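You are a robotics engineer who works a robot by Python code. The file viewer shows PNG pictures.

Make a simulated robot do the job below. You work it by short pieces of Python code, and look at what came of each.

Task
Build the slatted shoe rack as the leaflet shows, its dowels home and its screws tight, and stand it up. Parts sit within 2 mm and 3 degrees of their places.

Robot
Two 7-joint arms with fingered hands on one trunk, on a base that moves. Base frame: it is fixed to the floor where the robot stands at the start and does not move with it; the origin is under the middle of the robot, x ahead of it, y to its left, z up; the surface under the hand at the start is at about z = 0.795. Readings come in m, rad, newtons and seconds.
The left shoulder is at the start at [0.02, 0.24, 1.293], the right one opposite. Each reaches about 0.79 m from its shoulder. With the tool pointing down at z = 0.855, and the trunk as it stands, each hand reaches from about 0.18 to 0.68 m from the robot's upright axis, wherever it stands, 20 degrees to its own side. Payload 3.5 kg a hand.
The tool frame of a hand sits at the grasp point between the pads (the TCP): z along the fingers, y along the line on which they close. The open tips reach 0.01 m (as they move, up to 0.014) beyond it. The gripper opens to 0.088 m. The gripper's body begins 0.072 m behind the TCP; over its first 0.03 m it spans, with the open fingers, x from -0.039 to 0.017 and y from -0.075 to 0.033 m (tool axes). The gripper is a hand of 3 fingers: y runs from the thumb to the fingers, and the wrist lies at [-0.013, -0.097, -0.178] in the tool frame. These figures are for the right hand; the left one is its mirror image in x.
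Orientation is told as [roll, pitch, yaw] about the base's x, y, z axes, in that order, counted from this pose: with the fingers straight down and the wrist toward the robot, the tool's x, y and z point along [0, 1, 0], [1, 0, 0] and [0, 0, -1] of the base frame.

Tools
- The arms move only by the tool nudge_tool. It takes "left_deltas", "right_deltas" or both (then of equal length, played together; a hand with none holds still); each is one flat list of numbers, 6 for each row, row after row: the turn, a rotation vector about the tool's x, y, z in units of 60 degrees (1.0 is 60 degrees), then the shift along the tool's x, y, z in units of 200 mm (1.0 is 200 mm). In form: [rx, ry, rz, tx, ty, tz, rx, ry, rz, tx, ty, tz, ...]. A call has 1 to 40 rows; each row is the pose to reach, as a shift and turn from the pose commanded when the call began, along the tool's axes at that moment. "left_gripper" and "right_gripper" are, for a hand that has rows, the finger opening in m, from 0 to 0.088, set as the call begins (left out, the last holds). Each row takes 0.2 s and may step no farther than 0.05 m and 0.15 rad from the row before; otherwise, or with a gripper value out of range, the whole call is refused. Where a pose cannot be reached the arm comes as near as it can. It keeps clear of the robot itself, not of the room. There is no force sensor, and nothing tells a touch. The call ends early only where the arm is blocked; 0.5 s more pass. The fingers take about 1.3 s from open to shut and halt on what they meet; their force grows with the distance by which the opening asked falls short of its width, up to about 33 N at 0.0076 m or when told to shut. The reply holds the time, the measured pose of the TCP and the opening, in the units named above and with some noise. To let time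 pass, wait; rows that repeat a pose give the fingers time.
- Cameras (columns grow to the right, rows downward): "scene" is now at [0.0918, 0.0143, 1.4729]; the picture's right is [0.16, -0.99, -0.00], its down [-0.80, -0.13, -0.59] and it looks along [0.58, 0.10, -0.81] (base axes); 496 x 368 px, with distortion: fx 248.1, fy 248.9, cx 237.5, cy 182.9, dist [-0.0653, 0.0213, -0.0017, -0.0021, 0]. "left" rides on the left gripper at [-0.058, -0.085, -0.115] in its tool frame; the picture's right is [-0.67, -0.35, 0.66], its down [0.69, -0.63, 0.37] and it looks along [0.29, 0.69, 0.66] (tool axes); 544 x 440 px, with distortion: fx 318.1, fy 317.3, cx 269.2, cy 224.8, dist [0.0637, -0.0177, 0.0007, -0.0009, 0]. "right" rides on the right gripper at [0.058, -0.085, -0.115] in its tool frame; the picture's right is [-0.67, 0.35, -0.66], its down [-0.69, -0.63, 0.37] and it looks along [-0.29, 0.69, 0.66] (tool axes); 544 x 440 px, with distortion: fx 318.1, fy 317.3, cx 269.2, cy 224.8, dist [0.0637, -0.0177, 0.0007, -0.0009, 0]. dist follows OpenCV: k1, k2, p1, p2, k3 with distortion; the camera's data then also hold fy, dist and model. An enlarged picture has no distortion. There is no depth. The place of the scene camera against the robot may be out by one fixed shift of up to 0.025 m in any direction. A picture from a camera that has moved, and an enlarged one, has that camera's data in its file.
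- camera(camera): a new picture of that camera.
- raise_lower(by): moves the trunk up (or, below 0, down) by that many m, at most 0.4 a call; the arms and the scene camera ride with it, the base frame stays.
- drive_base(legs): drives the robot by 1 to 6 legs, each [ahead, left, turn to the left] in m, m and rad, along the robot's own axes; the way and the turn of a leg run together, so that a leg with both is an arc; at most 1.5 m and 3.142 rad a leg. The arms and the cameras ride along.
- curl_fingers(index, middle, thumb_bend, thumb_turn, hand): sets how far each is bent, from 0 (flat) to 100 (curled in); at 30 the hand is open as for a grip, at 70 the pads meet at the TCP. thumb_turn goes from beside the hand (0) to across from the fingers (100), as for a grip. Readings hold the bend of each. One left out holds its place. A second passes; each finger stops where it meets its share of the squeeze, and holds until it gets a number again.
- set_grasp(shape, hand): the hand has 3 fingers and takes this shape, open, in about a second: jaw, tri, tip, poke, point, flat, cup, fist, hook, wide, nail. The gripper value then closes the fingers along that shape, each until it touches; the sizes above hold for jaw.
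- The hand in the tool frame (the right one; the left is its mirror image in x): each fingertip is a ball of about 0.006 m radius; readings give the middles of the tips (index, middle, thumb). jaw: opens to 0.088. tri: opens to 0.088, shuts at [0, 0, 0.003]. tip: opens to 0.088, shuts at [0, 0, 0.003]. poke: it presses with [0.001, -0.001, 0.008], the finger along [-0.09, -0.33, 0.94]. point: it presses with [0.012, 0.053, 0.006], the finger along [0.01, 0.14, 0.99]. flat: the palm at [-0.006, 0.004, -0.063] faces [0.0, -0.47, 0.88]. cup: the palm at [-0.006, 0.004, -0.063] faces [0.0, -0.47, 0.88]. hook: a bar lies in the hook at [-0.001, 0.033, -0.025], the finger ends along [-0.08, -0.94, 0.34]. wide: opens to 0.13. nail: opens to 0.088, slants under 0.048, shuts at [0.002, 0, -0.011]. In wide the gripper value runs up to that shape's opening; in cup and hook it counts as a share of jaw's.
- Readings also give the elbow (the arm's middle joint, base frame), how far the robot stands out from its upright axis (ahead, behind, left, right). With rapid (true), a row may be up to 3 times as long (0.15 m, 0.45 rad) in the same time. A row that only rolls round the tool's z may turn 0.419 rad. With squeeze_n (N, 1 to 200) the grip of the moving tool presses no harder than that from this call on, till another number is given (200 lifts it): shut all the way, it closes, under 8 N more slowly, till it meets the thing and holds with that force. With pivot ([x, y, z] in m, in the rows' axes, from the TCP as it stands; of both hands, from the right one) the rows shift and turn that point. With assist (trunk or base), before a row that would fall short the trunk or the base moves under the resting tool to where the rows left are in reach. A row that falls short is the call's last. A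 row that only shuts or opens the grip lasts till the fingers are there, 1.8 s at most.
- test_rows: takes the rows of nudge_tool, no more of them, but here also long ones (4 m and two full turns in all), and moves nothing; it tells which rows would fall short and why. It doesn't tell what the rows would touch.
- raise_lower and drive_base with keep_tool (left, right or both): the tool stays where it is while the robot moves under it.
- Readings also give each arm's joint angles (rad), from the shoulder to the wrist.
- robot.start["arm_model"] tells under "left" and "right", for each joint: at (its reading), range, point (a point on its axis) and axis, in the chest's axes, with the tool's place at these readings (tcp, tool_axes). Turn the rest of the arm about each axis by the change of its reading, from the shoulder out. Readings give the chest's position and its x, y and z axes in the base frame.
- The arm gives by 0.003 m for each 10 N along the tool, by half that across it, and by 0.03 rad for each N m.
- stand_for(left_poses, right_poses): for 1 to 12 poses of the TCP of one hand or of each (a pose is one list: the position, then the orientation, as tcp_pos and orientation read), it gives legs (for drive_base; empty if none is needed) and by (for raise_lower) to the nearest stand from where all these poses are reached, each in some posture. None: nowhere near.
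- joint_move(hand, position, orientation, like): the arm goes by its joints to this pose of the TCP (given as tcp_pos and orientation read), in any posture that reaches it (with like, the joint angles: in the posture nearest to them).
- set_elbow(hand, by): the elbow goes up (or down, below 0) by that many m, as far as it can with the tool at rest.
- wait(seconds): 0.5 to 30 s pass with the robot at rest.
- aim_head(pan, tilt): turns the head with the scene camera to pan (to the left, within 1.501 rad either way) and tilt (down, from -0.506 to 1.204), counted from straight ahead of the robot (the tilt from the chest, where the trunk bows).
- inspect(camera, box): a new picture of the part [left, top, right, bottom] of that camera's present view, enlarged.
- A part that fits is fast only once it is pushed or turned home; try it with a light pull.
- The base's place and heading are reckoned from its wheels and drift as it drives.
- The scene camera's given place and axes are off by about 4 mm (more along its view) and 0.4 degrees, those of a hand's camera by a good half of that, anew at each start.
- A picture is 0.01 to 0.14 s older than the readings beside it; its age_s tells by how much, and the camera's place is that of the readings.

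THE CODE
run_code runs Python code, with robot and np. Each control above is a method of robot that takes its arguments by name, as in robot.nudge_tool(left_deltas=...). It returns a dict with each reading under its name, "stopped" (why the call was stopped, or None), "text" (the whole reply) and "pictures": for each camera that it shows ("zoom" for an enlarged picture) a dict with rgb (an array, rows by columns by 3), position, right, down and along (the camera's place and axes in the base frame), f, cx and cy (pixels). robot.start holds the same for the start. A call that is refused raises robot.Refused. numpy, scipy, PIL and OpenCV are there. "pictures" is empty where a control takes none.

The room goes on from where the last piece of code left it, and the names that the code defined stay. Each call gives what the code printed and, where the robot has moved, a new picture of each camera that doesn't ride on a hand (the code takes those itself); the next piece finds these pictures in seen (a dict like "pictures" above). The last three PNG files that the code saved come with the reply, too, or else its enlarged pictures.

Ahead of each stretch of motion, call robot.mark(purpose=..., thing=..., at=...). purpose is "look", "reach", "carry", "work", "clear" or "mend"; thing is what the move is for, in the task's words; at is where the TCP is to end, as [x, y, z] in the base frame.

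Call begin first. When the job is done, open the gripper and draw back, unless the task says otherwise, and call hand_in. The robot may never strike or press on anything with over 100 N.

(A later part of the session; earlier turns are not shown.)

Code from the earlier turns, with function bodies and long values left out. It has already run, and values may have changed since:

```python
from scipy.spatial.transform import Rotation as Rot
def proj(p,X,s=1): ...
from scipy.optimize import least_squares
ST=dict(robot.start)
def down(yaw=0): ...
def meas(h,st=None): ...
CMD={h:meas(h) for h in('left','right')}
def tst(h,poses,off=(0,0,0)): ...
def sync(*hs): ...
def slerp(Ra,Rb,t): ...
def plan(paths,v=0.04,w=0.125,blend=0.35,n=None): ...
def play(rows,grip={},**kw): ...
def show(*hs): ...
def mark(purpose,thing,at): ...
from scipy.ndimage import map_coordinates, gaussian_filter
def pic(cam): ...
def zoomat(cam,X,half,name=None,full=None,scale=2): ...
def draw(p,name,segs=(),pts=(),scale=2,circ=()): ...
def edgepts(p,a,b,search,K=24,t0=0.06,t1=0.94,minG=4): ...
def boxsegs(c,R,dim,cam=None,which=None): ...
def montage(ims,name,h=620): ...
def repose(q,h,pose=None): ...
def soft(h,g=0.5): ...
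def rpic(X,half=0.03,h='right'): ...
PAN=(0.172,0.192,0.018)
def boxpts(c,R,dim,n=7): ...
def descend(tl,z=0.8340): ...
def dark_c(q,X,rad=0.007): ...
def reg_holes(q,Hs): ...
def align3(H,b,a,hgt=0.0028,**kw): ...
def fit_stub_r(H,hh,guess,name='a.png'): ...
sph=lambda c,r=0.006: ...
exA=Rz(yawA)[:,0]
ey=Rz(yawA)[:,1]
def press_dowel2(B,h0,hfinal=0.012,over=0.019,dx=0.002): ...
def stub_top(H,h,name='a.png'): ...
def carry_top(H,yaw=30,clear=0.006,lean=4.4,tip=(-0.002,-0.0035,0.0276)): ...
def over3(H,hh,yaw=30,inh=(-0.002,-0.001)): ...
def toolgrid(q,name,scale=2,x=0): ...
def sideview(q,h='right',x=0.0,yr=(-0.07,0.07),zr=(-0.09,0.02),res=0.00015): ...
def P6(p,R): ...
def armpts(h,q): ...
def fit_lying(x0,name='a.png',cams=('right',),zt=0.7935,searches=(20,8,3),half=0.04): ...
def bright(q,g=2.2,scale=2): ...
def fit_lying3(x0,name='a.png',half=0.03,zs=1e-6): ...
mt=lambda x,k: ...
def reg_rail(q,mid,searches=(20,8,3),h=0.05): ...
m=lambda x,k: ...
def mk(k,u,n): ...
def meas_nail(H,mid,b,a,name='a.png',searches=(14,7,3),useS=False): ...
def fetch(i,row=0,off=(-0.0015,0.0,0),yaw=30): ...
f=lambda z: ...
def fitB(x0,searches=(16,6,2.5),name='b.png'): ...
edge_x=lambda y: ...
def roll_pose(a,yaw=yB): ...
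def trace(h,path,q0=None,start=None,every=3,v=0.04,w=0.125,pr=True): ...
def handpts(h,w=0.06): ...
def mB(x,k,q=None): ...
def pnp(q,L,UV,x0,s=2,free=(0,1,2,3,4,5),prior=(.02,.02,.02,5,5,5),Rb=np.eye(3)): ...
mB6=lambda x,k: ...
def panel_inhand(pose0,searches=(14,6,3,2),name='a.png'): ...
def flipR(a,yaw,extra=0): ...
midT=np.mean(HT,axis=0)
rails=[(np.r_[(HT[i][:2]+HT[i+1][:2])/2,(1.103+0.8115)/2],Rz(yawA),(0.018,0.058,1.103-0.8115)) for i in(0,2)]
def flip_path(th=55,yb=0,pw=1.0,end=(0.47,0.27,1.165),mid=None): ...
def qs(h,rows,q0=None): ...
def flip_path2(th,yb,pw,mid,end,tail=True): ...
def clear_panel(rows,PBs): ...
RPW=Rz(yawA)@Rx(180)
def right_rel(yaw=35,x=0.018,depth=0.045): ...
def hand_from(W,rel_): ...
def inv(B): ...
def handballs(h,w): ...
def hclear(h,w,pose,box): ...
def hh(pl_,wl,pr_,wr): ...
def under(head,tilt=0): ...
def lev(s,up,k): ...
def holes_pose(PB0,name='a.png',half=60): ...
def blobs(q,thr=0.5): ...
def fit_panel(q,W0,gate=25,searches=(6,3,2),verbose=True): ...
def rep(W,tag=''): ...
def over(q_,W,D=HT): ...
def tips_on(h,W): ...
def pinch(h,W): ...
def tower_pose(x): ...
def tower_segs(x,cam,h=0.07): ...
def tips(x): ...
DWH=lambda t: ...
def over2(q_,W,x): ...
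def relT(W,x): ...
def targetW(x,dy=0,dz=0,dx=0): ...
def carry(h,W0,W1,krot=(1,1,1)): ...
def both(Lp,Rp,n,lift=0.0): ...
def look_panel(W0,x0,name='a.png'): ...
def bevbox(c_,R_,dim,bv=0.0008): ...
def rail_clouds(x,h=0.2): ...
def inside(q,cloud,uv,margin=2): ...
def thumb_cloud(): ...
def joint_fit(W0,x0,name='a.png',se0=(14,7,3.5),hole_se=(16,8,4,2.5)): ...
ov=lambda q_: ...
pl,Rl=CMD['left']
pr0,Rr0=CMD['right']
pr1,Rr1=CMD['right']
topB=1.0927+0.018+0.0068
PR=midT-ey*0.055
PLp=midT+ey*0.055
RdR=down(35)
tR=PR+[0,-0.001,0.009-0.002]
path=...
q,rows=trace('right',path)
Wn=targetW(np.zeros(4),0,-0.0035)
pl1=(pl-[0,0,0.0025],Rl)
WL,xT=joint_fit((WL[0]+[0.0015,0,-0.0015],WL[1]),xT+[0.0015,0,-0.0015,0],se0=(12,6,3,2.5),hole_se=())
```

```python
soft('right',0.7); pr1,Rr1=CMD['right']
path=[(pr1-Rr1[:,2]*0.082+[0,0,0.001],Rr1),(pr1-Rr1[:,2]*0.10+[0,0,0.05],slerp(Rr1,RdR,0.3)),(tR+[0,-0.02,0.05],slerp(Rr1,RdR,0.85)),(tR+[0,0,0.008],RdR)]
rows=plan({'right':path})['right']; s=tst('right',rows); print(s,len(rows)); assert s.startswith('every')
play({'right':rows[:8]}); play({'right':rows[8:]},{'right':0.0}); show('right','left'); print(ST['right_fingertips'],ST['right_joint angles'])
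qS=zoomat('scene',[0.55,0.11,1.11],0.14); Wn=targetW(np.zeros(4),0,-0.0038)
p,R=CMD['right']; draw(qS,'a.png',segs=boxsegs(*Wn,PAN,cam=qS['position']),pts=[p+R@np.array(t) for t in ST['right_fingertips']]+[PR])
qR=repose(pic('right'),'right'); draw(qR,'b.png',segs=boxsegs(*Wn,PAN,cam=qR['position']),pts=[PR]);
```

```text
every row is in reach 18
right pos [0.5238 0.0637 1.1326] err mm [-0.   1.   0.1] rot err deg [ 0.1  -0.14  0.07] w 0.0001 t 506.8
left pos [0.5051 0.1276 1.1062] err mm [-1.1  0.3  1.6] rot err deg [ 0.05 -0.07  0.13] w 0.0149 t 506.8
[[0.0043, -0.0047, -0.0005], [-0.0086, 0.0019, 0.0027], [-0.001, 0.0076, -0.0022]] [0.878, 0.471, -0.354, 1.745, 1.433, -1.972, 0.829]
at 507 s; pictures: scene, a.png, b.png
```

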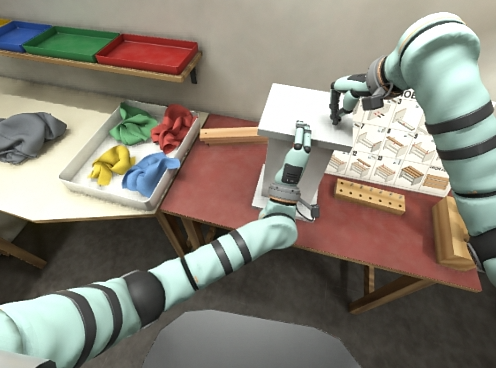

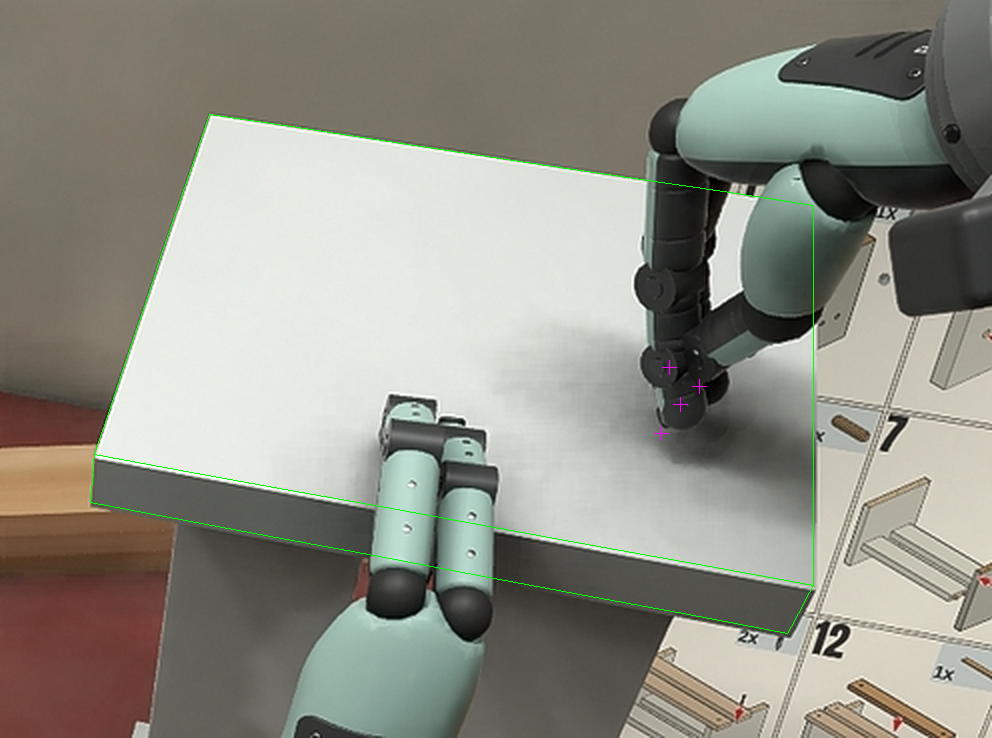

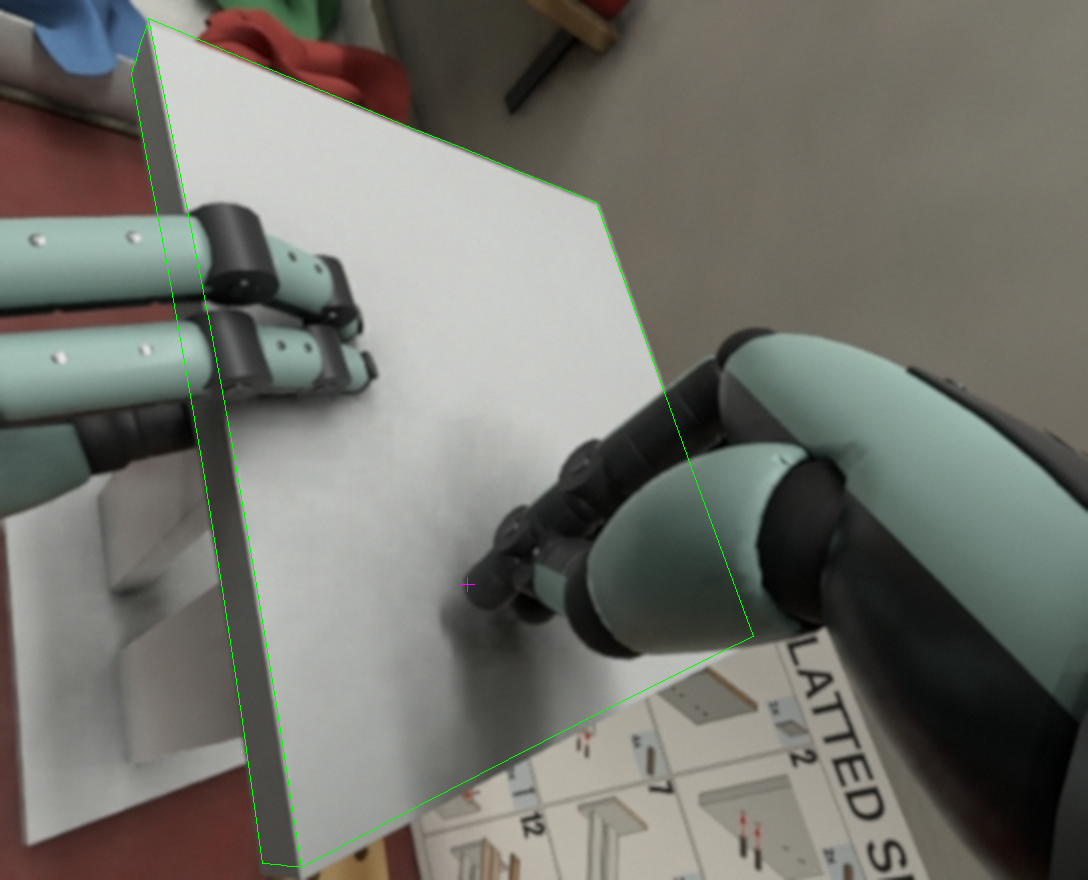

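```python
def lagp(T,R,d,dy=0.0,k=0.00017): return (T+[0,0,-d]+exA*k*1000*max(d,0)+ey*dy,R)
mark('work','second side panel',tR-[0,0,0.007])
play({'right':[(tR+[0,0,0.005],RdR),(tR+[0,0,0.003],RdR)]},{'right':0.008})
pl2=CMD['left'][0]
ds=(0.0,0.004,0.008,0.012,0.015,0.018,0.018)
play({'right':[lagp(tR,RdR,d) for d in ds],'left':[(pl2+[0,0,-0.22*d]+exA*0.15*d,Rl) for d in ds]}); show('right','left'); print(ST['right_fingertips'],ST['left_fingertips'],ST['chest position'])
e=CMD['left'][0]-meas('left')[0]
WL,xT=joint_fit((WL[0]+[0,0,-0.001]+e*0.5,WL[1]),xT+np.r_[e*0.5,0],se0=(12,6,3,2.5),hole_se=())
```

```text
right pos [0.5244 0.0633 1.1194] err mm [-2.5  0.9 12.9] rot err deg [ 0.14 -1.09 -0.05] w 0.0077 t 509.6
left pos [0.5063 0.1274 1.1044] err mm [-2.6  0.4  3.7] rot err deg [-0.09 -0.15  0.18] w 0.0152 t 509.6
[[0.0046, -0.0036, -0.0025], [-0.0086, 0.0051, -0.0007], [-0.001, 0.0054, -0.0037]] [[-0.0053, 0.0134, 0.0032], [0.0093, 0.0136, 0.0024], [0.001, -0.0121, 0.0017]] [-0.026, 0.1653, 1.2917]
edge pts 129 hole pts [] tower [ 1.49  3.24 -2.12] -0.04
rot [ 0.89  0.18 -0.18] holes-tips mm [(0.9, 0.4, -4.7), (0.8, 0.4, -5.2), (0.7, 0.4, -6.1), (0.6, 0.4, -6.6)]
left tips [[-0.0569, 0.003, -0.0097], [-0.0588, -0.0115, -0.0104], [-0.057, -0.0042, 0.0156]]
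at 510 s; pictures: scene, a.png, b.png
```

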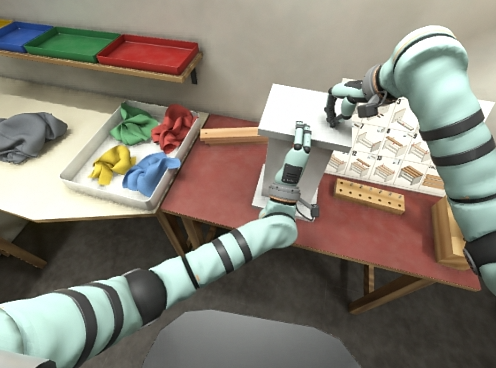

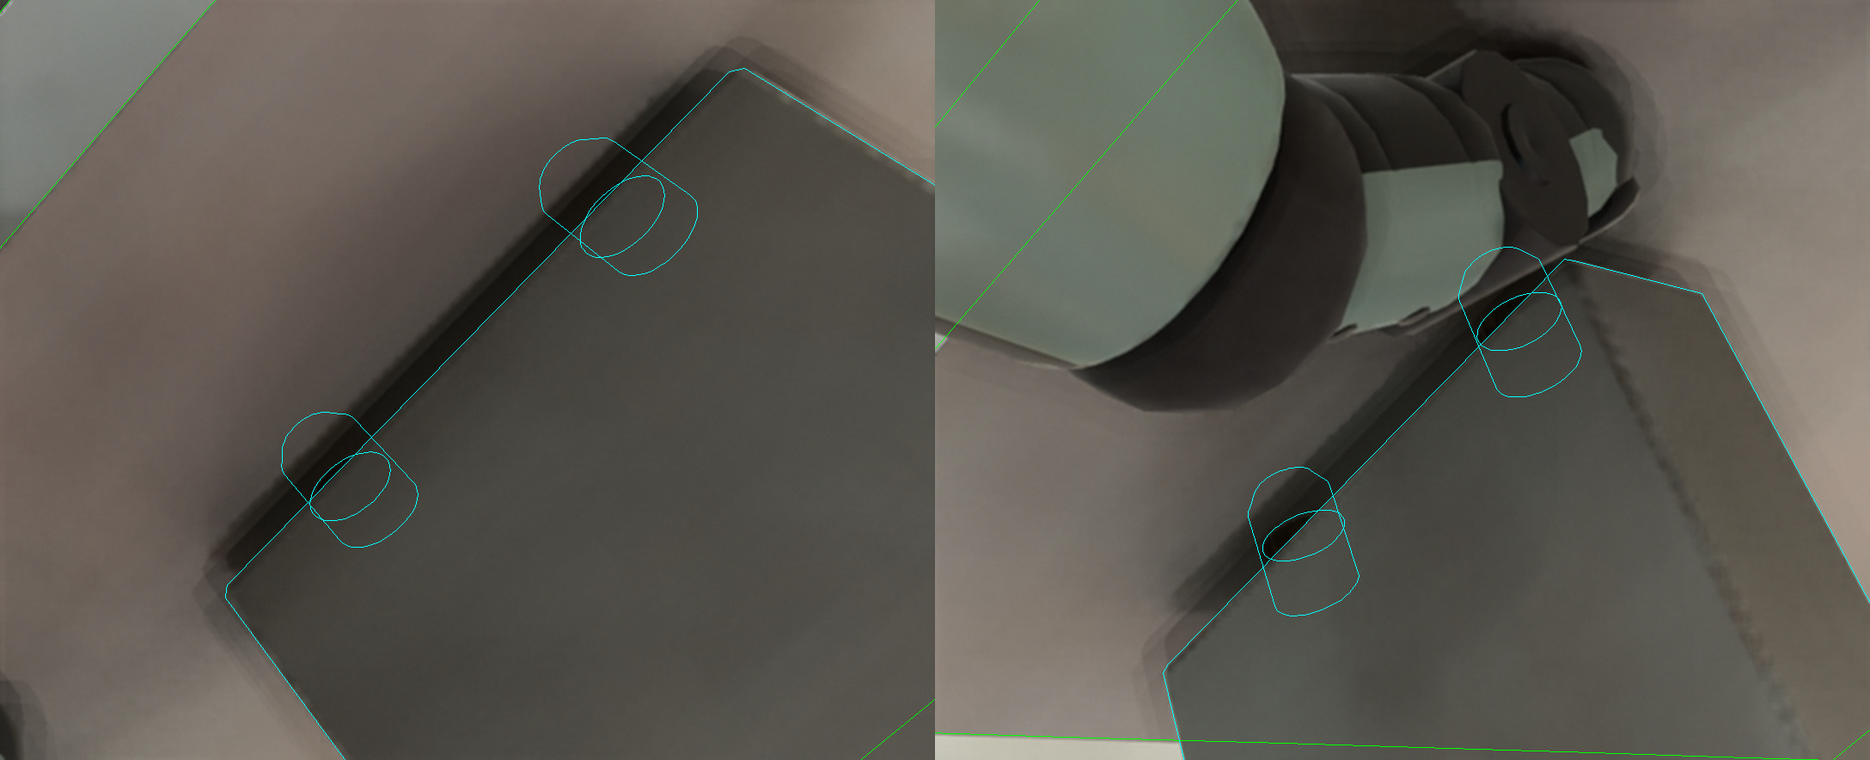

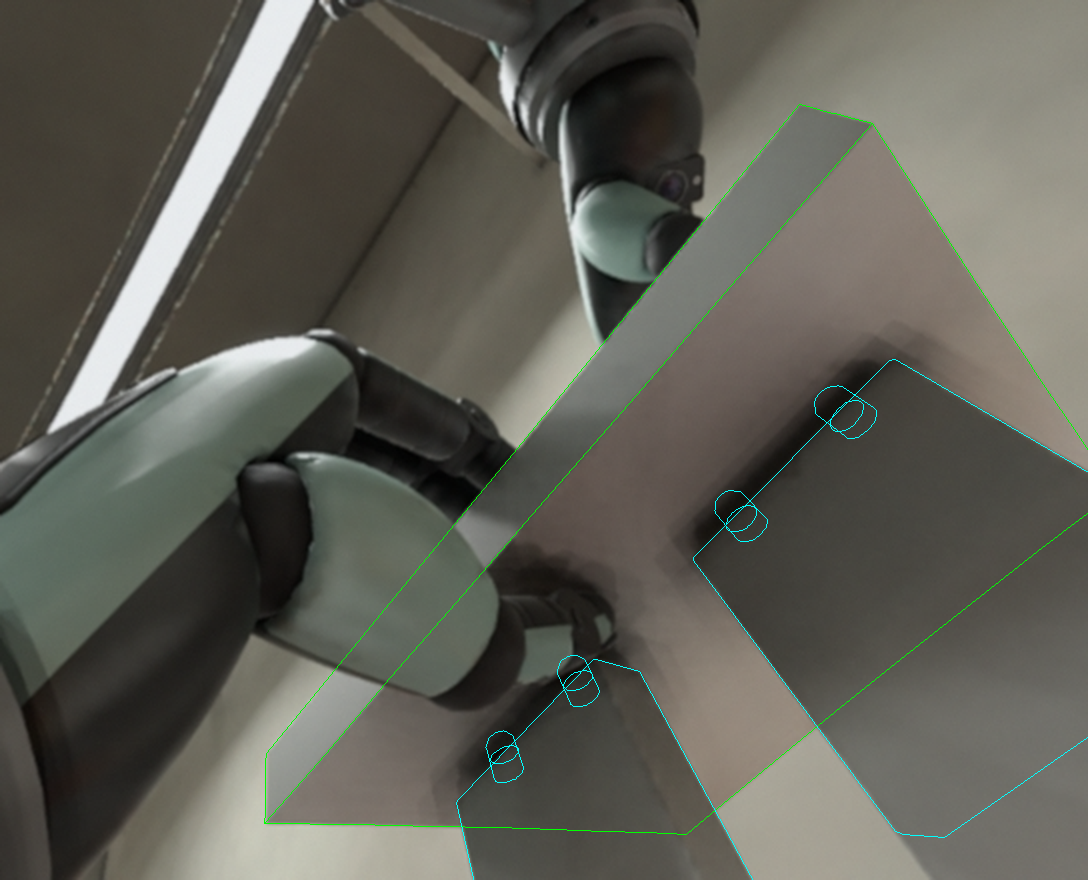

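```python
pl3=CMD['left'][0]; pb=pl3-exA*0.05+[0,0,0.004]
mark('clear','second side panel',pb)
play({'left':[(pl3+[0,0,0.0015]-exA*0.001,Rl),(pl3+[0,0,0.003]-exA*0.002,Rl),(pl3+[0,0,0.004]-exA*0.008,Rl),(pl3+[0,0,0.004]-exA*0.025,Rl),(pl3+[0,0,0.004]-exA*0.043,Rl),(pb,Rl)]},{'left':0.04})
mark('work','second side panel',tR-[0,0,0.007])
play({'right':[lagp(tR,RdR,d,k=0.00014) for d in (0.021,0.024,0.026,0.026)]}); show('right','left'); print(ST['right_fingertips'],ST['chest position'])
def seam(W,x):
    e=CMD['left'][0]-meas('left')[0]
    return joint_fit(W,x,se0=(12,6,3,2.5),hole_se=())
WL,xT=seam((WL[0]+[0,0,-0.0015],WL[1]),xT)
```

```text
right pos [0.5242 0.063  1.1169] err mm [-3.3  0.7 18.4] rot err deg [ 0.17 -1.35 -0.17] w 0.0085 t 513.3
left pos [0.457  0.132  1.1047] err mm [-2.2 -0.2  0. ] rot err deg [ 0.06 -0.19  0.01] w 0.0402 t 513.3
[[0.0046, -0.0036, -0.0025], [-0.0096, 0.0066, -0.0007], [-0.0022, 0.0047, -0.0035]] [-0.0276, 0.1648, 1.2923]
edge pts 130 hole pts [] tower [ 0.24  3.52 -2.73] 1.06
rot [ 0.68  0.37 -1.16] holes-tips mm [(2.2, 0.3, -1.4), (1.6, 0.3, -1.8), (0.3, 0.4, -2.5), (-0.3, 0.4, -2.8)]
left tips [[-0.1073, 0.003, -0.0215], [-0.1078, -0.0114, -0.0237], [-0.1051, -0.0034, 0.0288]]
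at 513 s; pictures: scene, a.png, b.png
```

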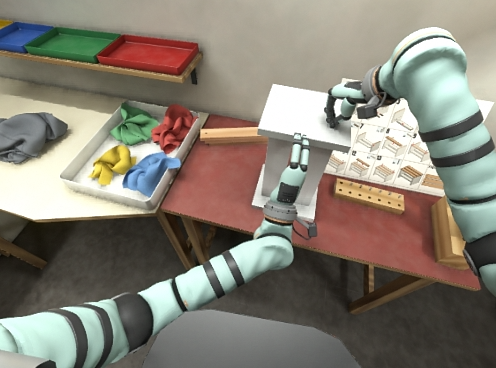

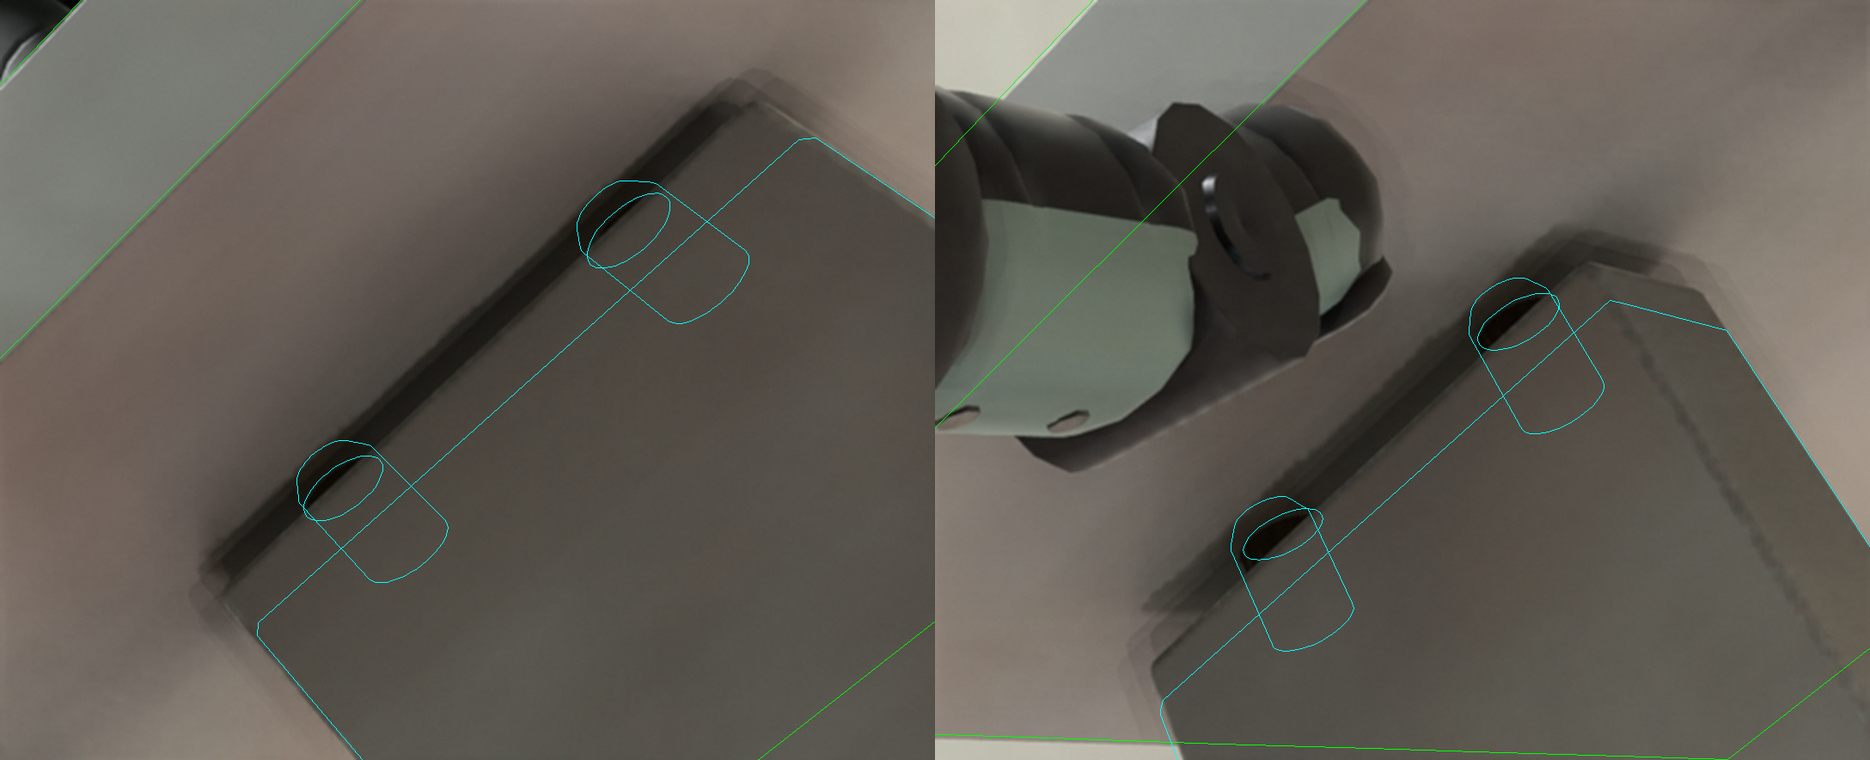

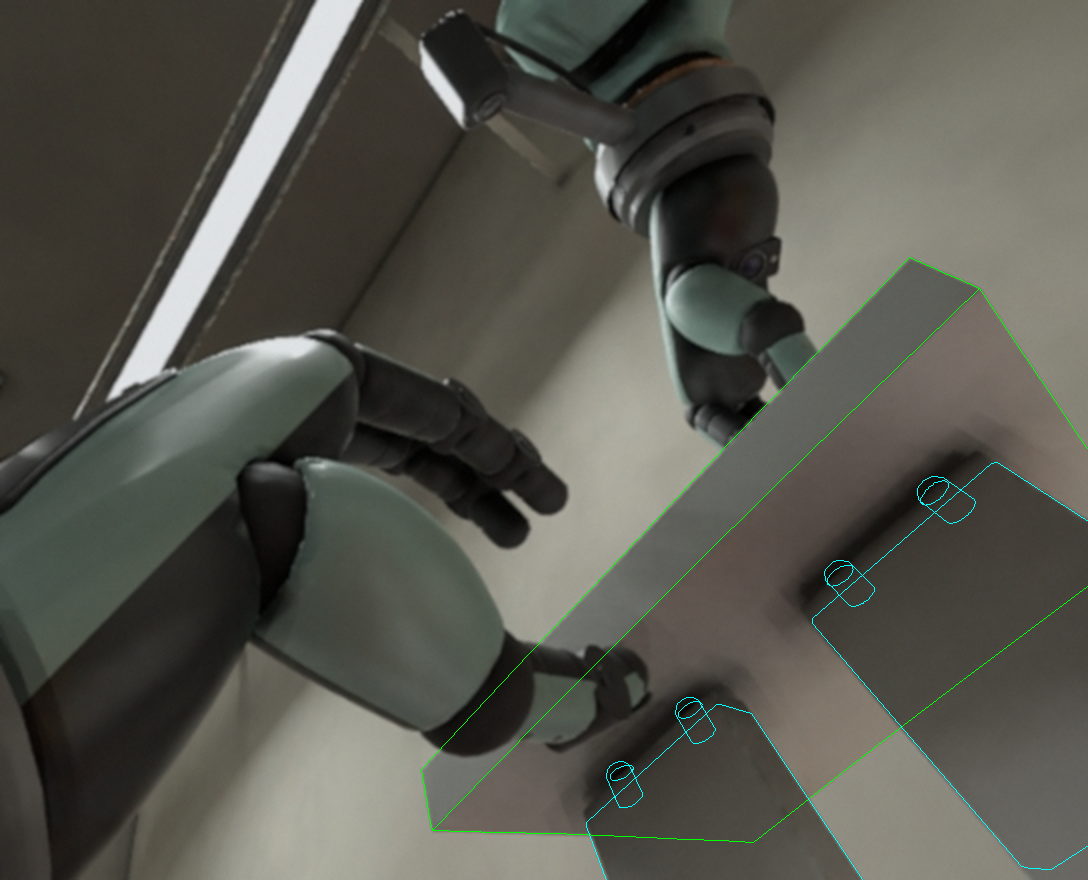

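```python
WL,xT=seam(WL,np.array([0.0005,0.0035,0.0018,0.0]))
```

```text
edge pts 130 hole pts [] tower [-0.33  3.63  1.13] -0.2
rot [0.66 0.38 0.1 ] holes-tips mm [(1.4, 0.3, -5.2), (1.5, 0.3, -5.6), (1.6, 0.3, -6.3), (1.6, 0.3, -6.7)]
left tips [[-0.1072, 0.003, -0.0215], [-0.1078, -0.0114, -0.0237], [-0.1051, -0.0034, 0.0288]]
at 513 s; pictures: a.png, b.png
```

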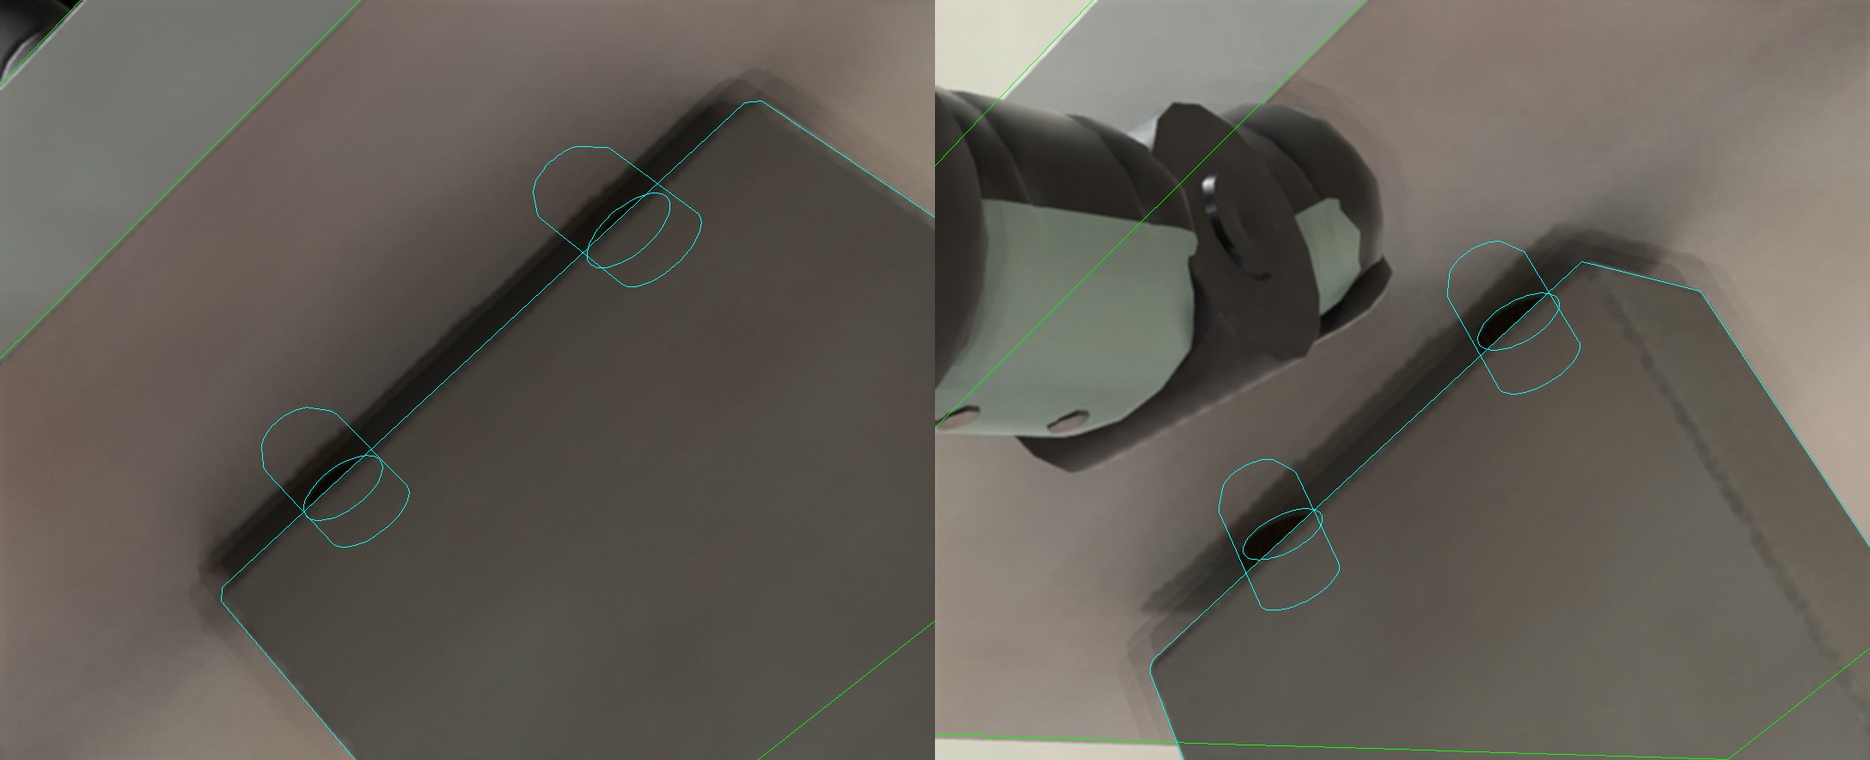

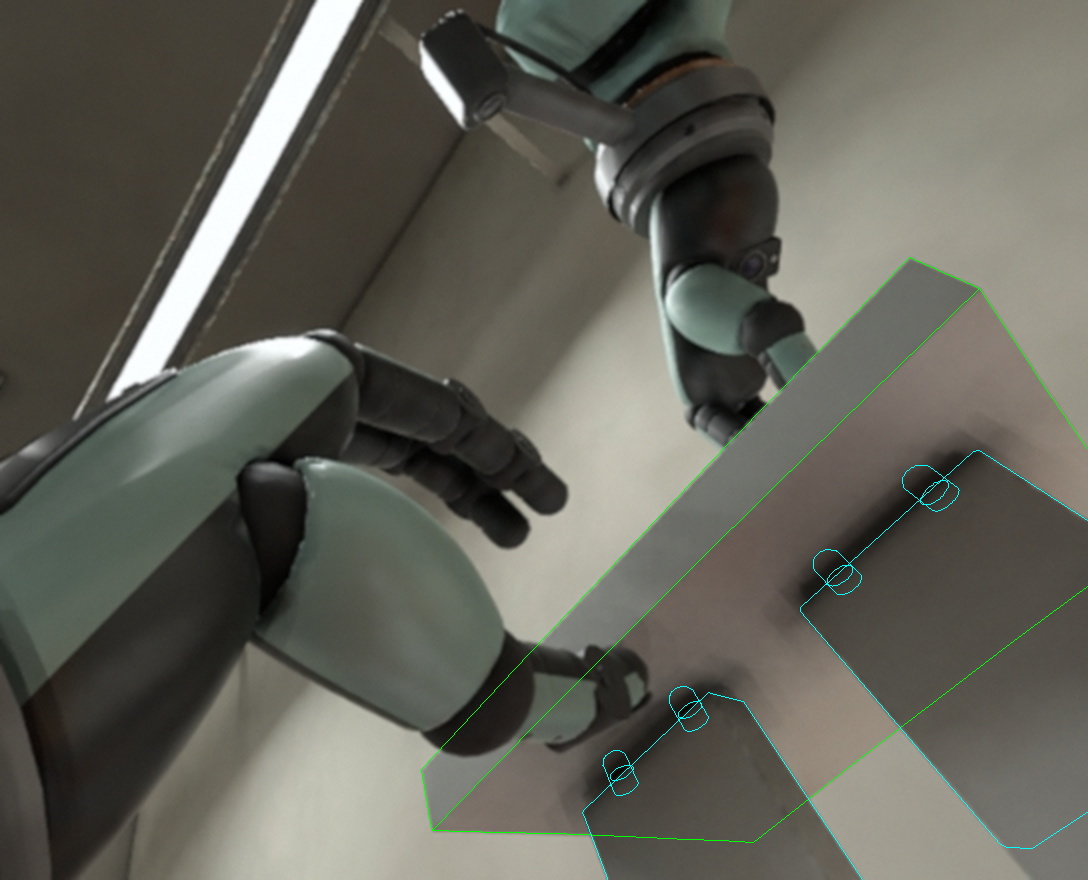

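```python
def press_at(y,top,dmax,start_d,yaw=35,hold=2):
    T0=CMD['right'][0]; R=down(yaw); T=midT+ey*(y-0.001); T[2]=top+0.009-0.002-0.004
    up=[(T0+[0,0,z]-exA*0.00014*1000*min(z,start_d),CMD['right'][1]) for z in np.arange(0.007,start_d+0.009,0.007)]
    keep=CMD['right']; CMD['right']=up[-1]; zc=max(up[-1][0][2],T[2]+0.012)
    mid=plan({'right':[(np.r_[(up[-1][0][:2]+T[:2])/2,zc+0.003],slerp(keep[1],R,0.5)),(T+[0,0,0.004],R)]})['right']; CMD['right']=keep
    dn=[lagp(T,R,d,k=0.00014) for d in list(np.arange(0.001,dmax-0.002,0.0045))+[dmax]*hold]
    mark('work','second side panel',T); play({'right':up+mid+dn}); show('right'); print(ST['right_fingertips']); return T
TL_=press_at(0.055,1.0927+0.018+0.0044,0.0225,0.0225)
WL,xT=seam((WL[0]+[0,0,-0.001],WL[1]),xT)
```

```text
STOPPED: stopped in row 16 (right hand): the arm was blocked; the commanded pose is now the measured one
clock: 517.0
left_tcp_pos: [0.463, 0.1332, 1.1023]
left_orientation: [2.556, -1.482, -2.594]
left_grip_width: 0.0402
left_shape: jaw
left_bend: [52.0, 52.0, 50.0, 100.0]
left_fingertips: [[-0.0046, 0.0245, 0.0028], [0.0098, 0.0262, 0.0034], [-0.0003, -0.026, 0.0013]]
left_joint angles: [0.286, 0.007, -0.843, 1.473, 0.602, 1.176, -1.47]
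left_elbow: [0.1111, 0.3846, 1.0032]
right_tcp_pos: [0.538, 0.1763, 1.1191]
right_orientation: [0.004, 0.0, 0.616]
right_grip_width: 0.007
right_shape: jaw
right_bend: [72.0, 71.0, 68.0, 100.0]
right_fingertips: [[0.0055, 0.0009, 0.0011], [-0.009, 0.005, 0.0012], [-0.0019, -0.0023, -0.0005]]
right_joint angles: [1.019, 0.236, -0.49, 1.52, 1.218, -1.862, 0.864]
right_elbow: [0.2988, -0.0774, 1.1586]
right joints allow a turn about the tool's z of: [1.396, -1.571]
trunk travel left (down, up): [-0.368, 0.087]
robot x, y, heading: [0.0006, 0.1665, 0.005]
stands out: [0.582, 0.23, 0.305, 0.314]
chest position: [-0.0204, 0.166, 1.2932]
chest axes: [[0.9997, 0.0032, -0.0239], [-0.0032, 1.0, -0.0002], [0.0239, 0.0002, 0.9997]]
head pan, tilt: [0.161, 0.918]
stopped in row 16 (right hand): the arm was blocked; the commanded pose is now the measured one
right pos [0.538  0.1763 1.1191] err mm [0. 0. 0.] rot err deg [0. 0. 0.] w 0.007 t 517.0
[[0.0055, 0.0009, 0.0011], [-0.009, 0.005, 0.0012], [-0.0019, -0.0023, -0.0005]]
edge pts 126 hole pts [] tower [-4.84  3.1  -1.35] -0.86
rot [-0.56 -0.09  0.75] holes-tips mm [(0.8, 0.3, -3.1), (1.2, 0.3, -2.7), (2.0, 0.4, -2.2), (2.5, 0.4, -1.8)]
left tips [[-0.1027, 0.0026, -0.0209], [-0.1032, -0.0117, -0.0235], [-0.1009, -0.0048, 0.0292]]
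at 517 s; pictures: scene, a.png, b.png
```

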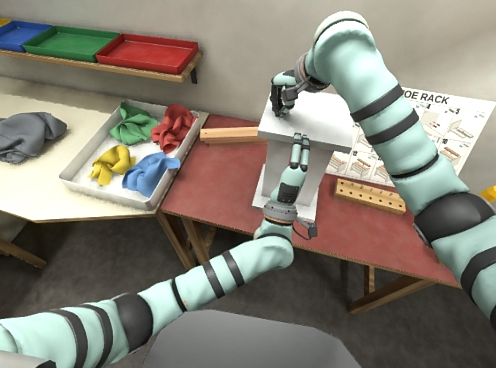

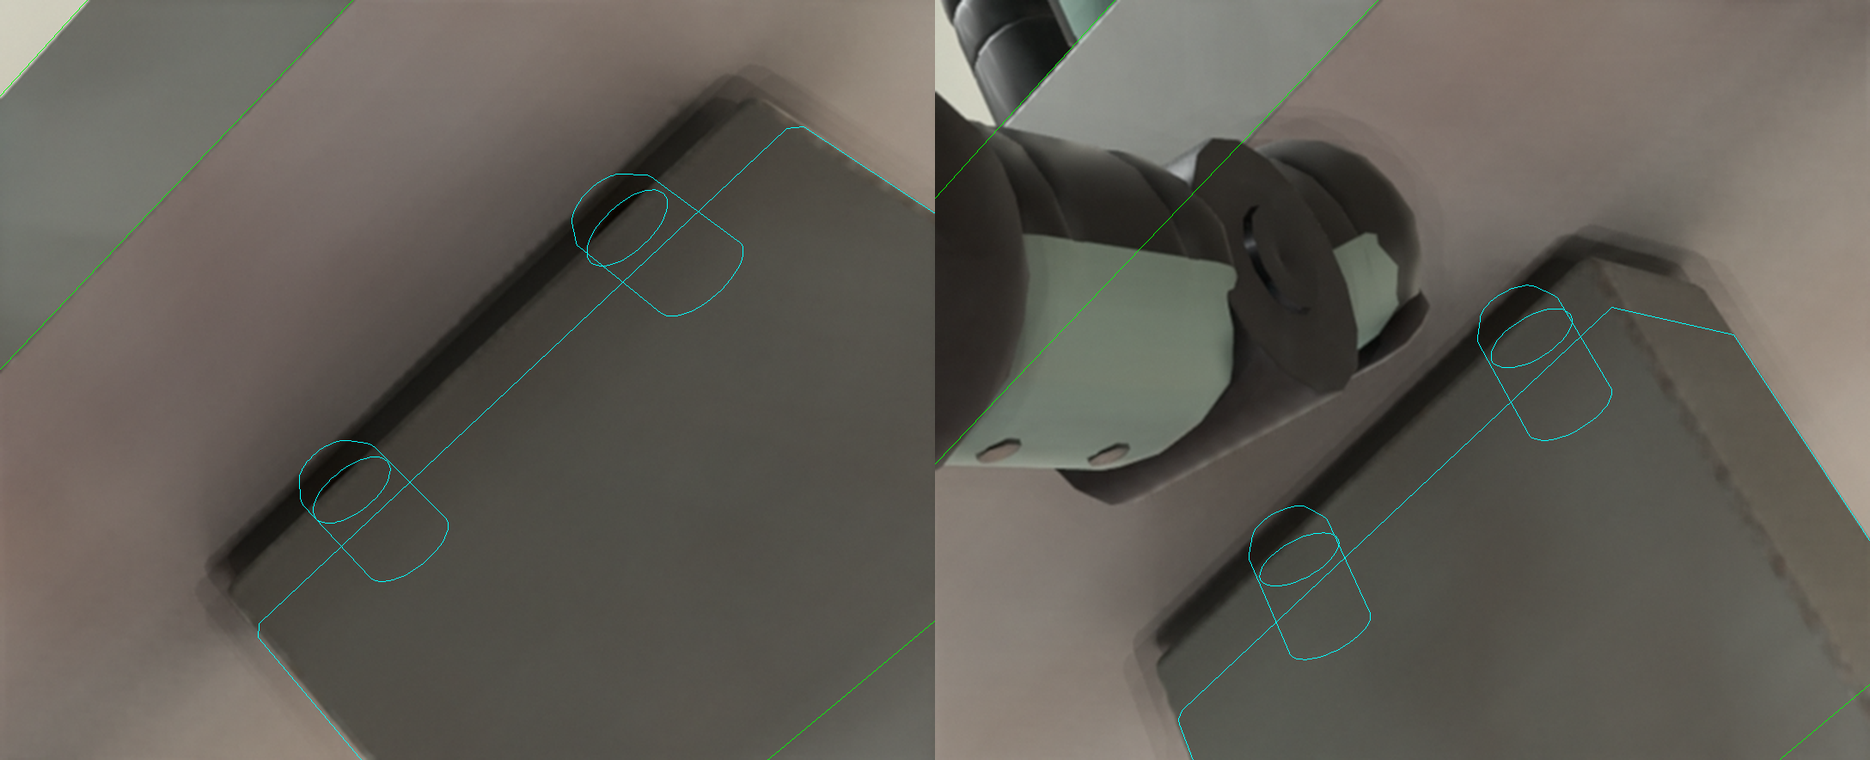

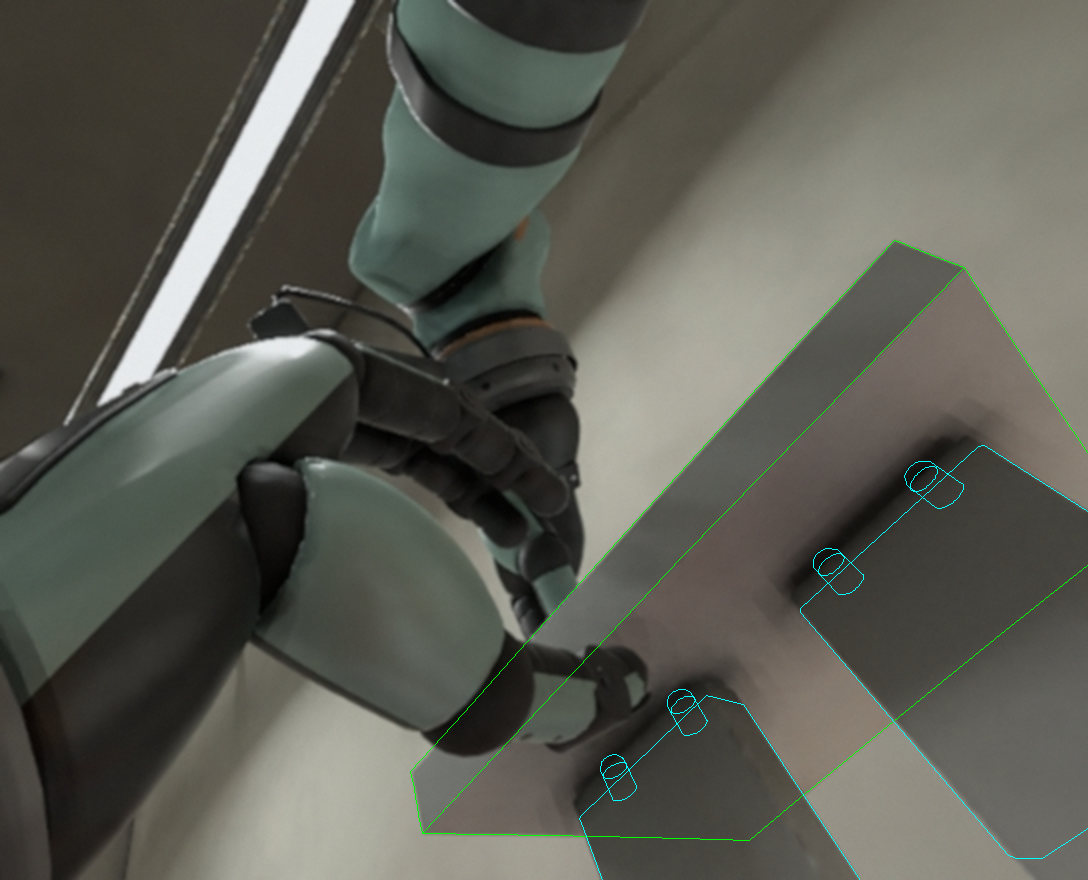

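```python
sync('left')
def gaps(W0,name='a.png'):
    q=repose(pic('left'),'left'); TH=thumb_cloud(); W=W0
    P=lambda y:(W0[0]+y[:3],Rot.from_rotvec(np.radians(y[3:])).as_matrix()@W0[1]); y=np.zeros(6); pr_=np.array([.005,.005,.005,2,2,2])
    RC=[bevbox(W0[0]+W0[1]@np.array([-0.0362,s*0.0462,0.045]),W0[1],(0.02,0.062,0.07)) for s in(-1,1)]
    for se in(14,7,3.5,2.5):
        c_,R_=P(y); obs=[]
        for a_,b_ in boxsegs(c_,R_,PAN,cam=q['position']):
            E_=[e for e in edgepts(q,a_,b_,se,K=40,minG=3) if not any(inside(q,cl,e[1],3)[0] for cl in TH+RC)]
            if len(E_)>2: T=np.array([e[0] for e in E_]); obs.append(((a_+(b_-a_)*T[:,None]-c_)@R_,np.array([e[1] for e in E_]),np.array([e[2] for e in E_])))
        Lq,U,Nn=[np.vstack(v) for v in zip(*obs)]
        y=least_squares(lambda v:np.r_[((proj(q,P(v*pr_)[0]+Lq@P(v*pr_)[1].T)-U)*Nn).sum(1),0.3*v],y/pr_,loss='cauchy',f_scale=max(0.5,se/5)).x*pr_
    W=P(y); out=[]; ims=[]
    for s in(-1,1):
        z=rpic(W[0]+W[1]@np.array([-0.045,s*0.0462,0.011]),0.04,'left'); g=gaussian_filter(z['rgb'].astype(float).mean(2),1.0); G=np.arange(-0.003,0.009,0.0001); sg=[]
        for yy in(0.068,0.0462,0.025):
            pr=np.array([map_coordinates(g,proj(z,W[0]+np.array([(-0.0452,s*(yy+d),0.009+g_) for d in np.linspace(-0.004,0.004,7)])@W[1].T).T[::-1],order=1).mean() for g_ in G])
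            d=np.gradient(gaussian_filter(pr,1.5)); gg=G[np.argmax(d)]; out.append(round(gg*1000,1)); sg.append(tuple(W[0]+np.array([(-0.0452,s*(yy+d),0.009+gg) for d in(-0.004,0.004)])@W[1].T))
        ims.append(draw(z,None,segs=sg+boxsegs(*W,PAN,cam=q['position'])+[tuple(W[0]+np.array([(-0.0452,s*yy,0.009) for yy in(0.0172,0.0752)])@W[1].T)]))
    montage(ims[::-1],name,h=760); print('gap mm, left to right',out[:3],out[3:][::-1],'tilt',np.round(np.degrees(Rot.from_matrix(W[1]@RPW.T).as_rotvec()),2)); return W
WL=gaps((WL[0]+[0.004,0.001,-0.002],WL[1]))
```

```text
gap mm, left to right [np.float64(2.7), np.float64(2.6), np.float64(2.6)] [np.float64(3.2), np.float64(3.3), np.float64(3.5)] tilt [-0.58  0.07 -0.08]
at 517 s; pictures: a.png
```

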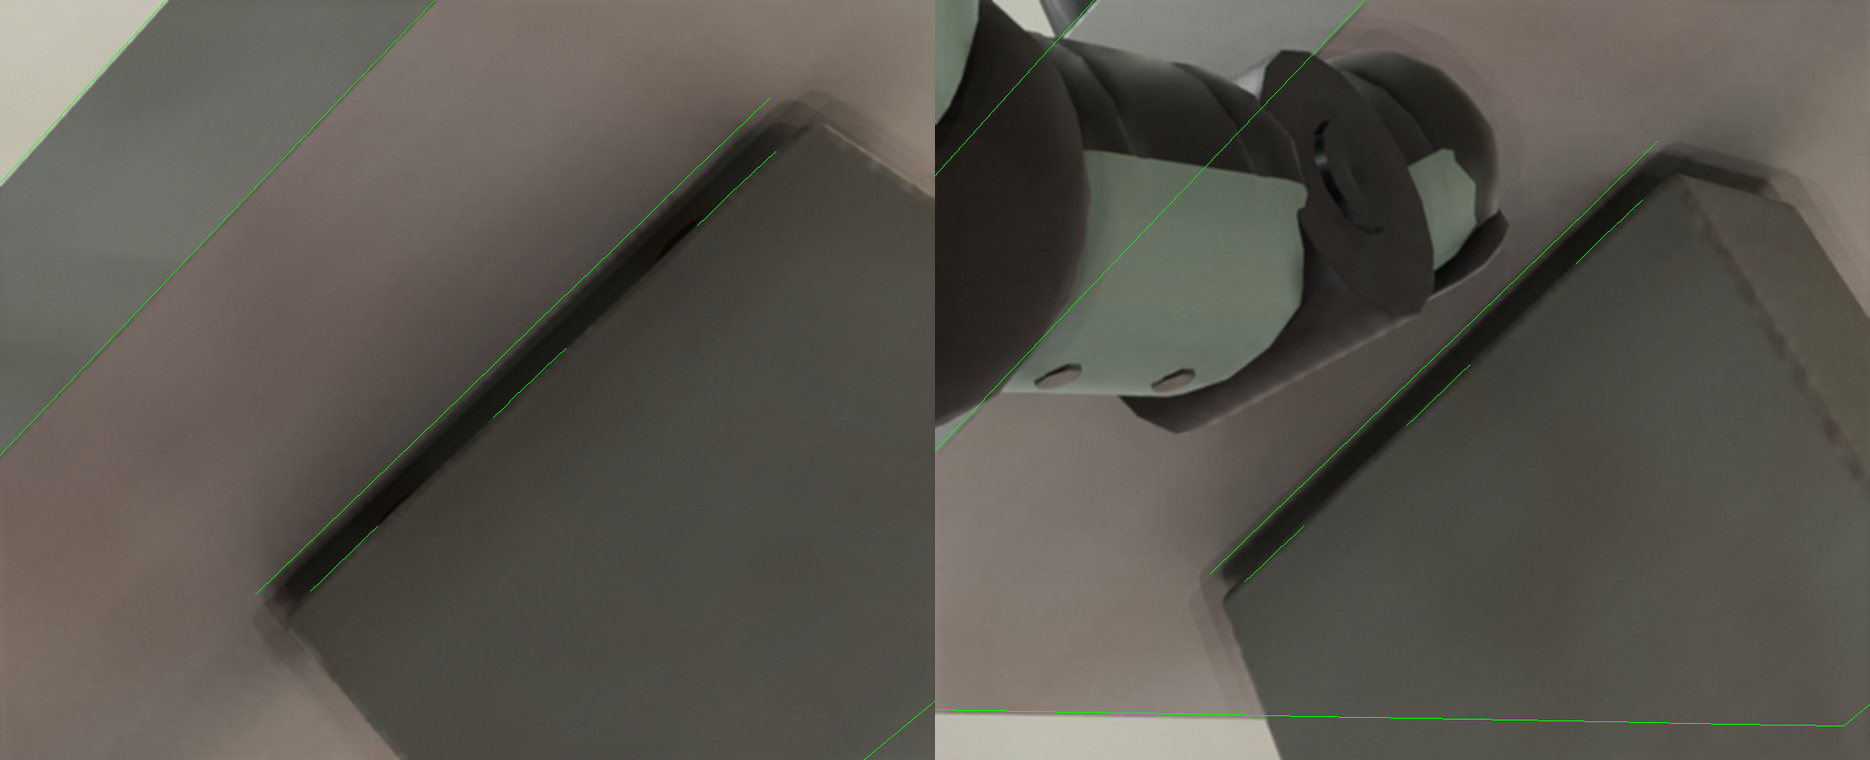

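```python
T_=press_at(-0.055,1.0927+0.018+0.0012,0.019,0.0)
WL=gaps(WL)
```

```text
STOPPED: stopped in row 12 (right hand): the arm was blocked; the commanded pose is now the measured one
clock: 519.9
left_tcp_pos: [0.4638, 0.1331, 1.1026]
left_orientation: [2.562, -1.482, -2.597]
left_grip_width: 0.0402
left_shape: jaw
left_bend: [52.0, 52.0, 50.0, 100.0]
left_fingertips: [[-0.0046, 0.0245, 0.0028], [0.0098, 0.0262, 0.0034], [-0.0003, -0.026, 0.0013]]
left_joint angles: [0.286, 0.007, -0.843, 1.471, 0.602, 1.178, -1.47]
left_elbow: [0.1111, 0.3846, 1.0032]
right_tcp_pos: [0.5276, 0.064, 1.1216]
right_orientation: [0.005, -0.02, 0.61]
right_grip_width: 0.0082
right_shape: jaw
right_bend: [65.0, 66.0, 67.0, 100.0]
right_fingertips: [[0.0045, 0.0109, 0.0042], [-0.0093, 0.0098, 0.003], [-0.0014, -0.0179, 0.0042]]
right_joint angles: [0.853, 0.466, -0.353, 1.742, 1.391, -1.92, 0.789]
right_elbow: [0.2707, -0.1611, 1.1363]
right joints allow a turn about the tool's z of: [1.571, -2.094]
trunk travel left (down, up): [-0.368, 0.087]
robot x, y, heading: [0.0004, 0.1663, 0.005]
stands out: [0.572, 0.23, 0.305, 0.4]
chest position: [-0.0221, 0.166, 1.2931]
chest axes: [[0.9997, 0.003, -0.0233], [-0.003, 1.0, -0.0004], [0.0233, 0.0005, 0.9997]]
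head pan, tilt: [0.161, 0.918]
stopped in row 12 (right hand): the arm was blocked; the commanded pose is now the measured one
right pos [0.5276 0.064  1.1216] err mm [0. 0. 0.] rot err deg [0. 0. 0.] w 0.0082 t 519.9
[[0.0045, 0.0109, 0.0042], [-0.0093, 0.0098, 0.003], [-0.0014, -0.0179, 0.0042]]
gap mm, left to right [np.float64(2.9), np.float64(2.5), np.float64(2.2)] [np.float64(2.2), np.float64(2.0), np.float64(1.9)] tilt [ 0.53 -0.03 -0.23]
at 520 s; pictures: scene, a.png
```

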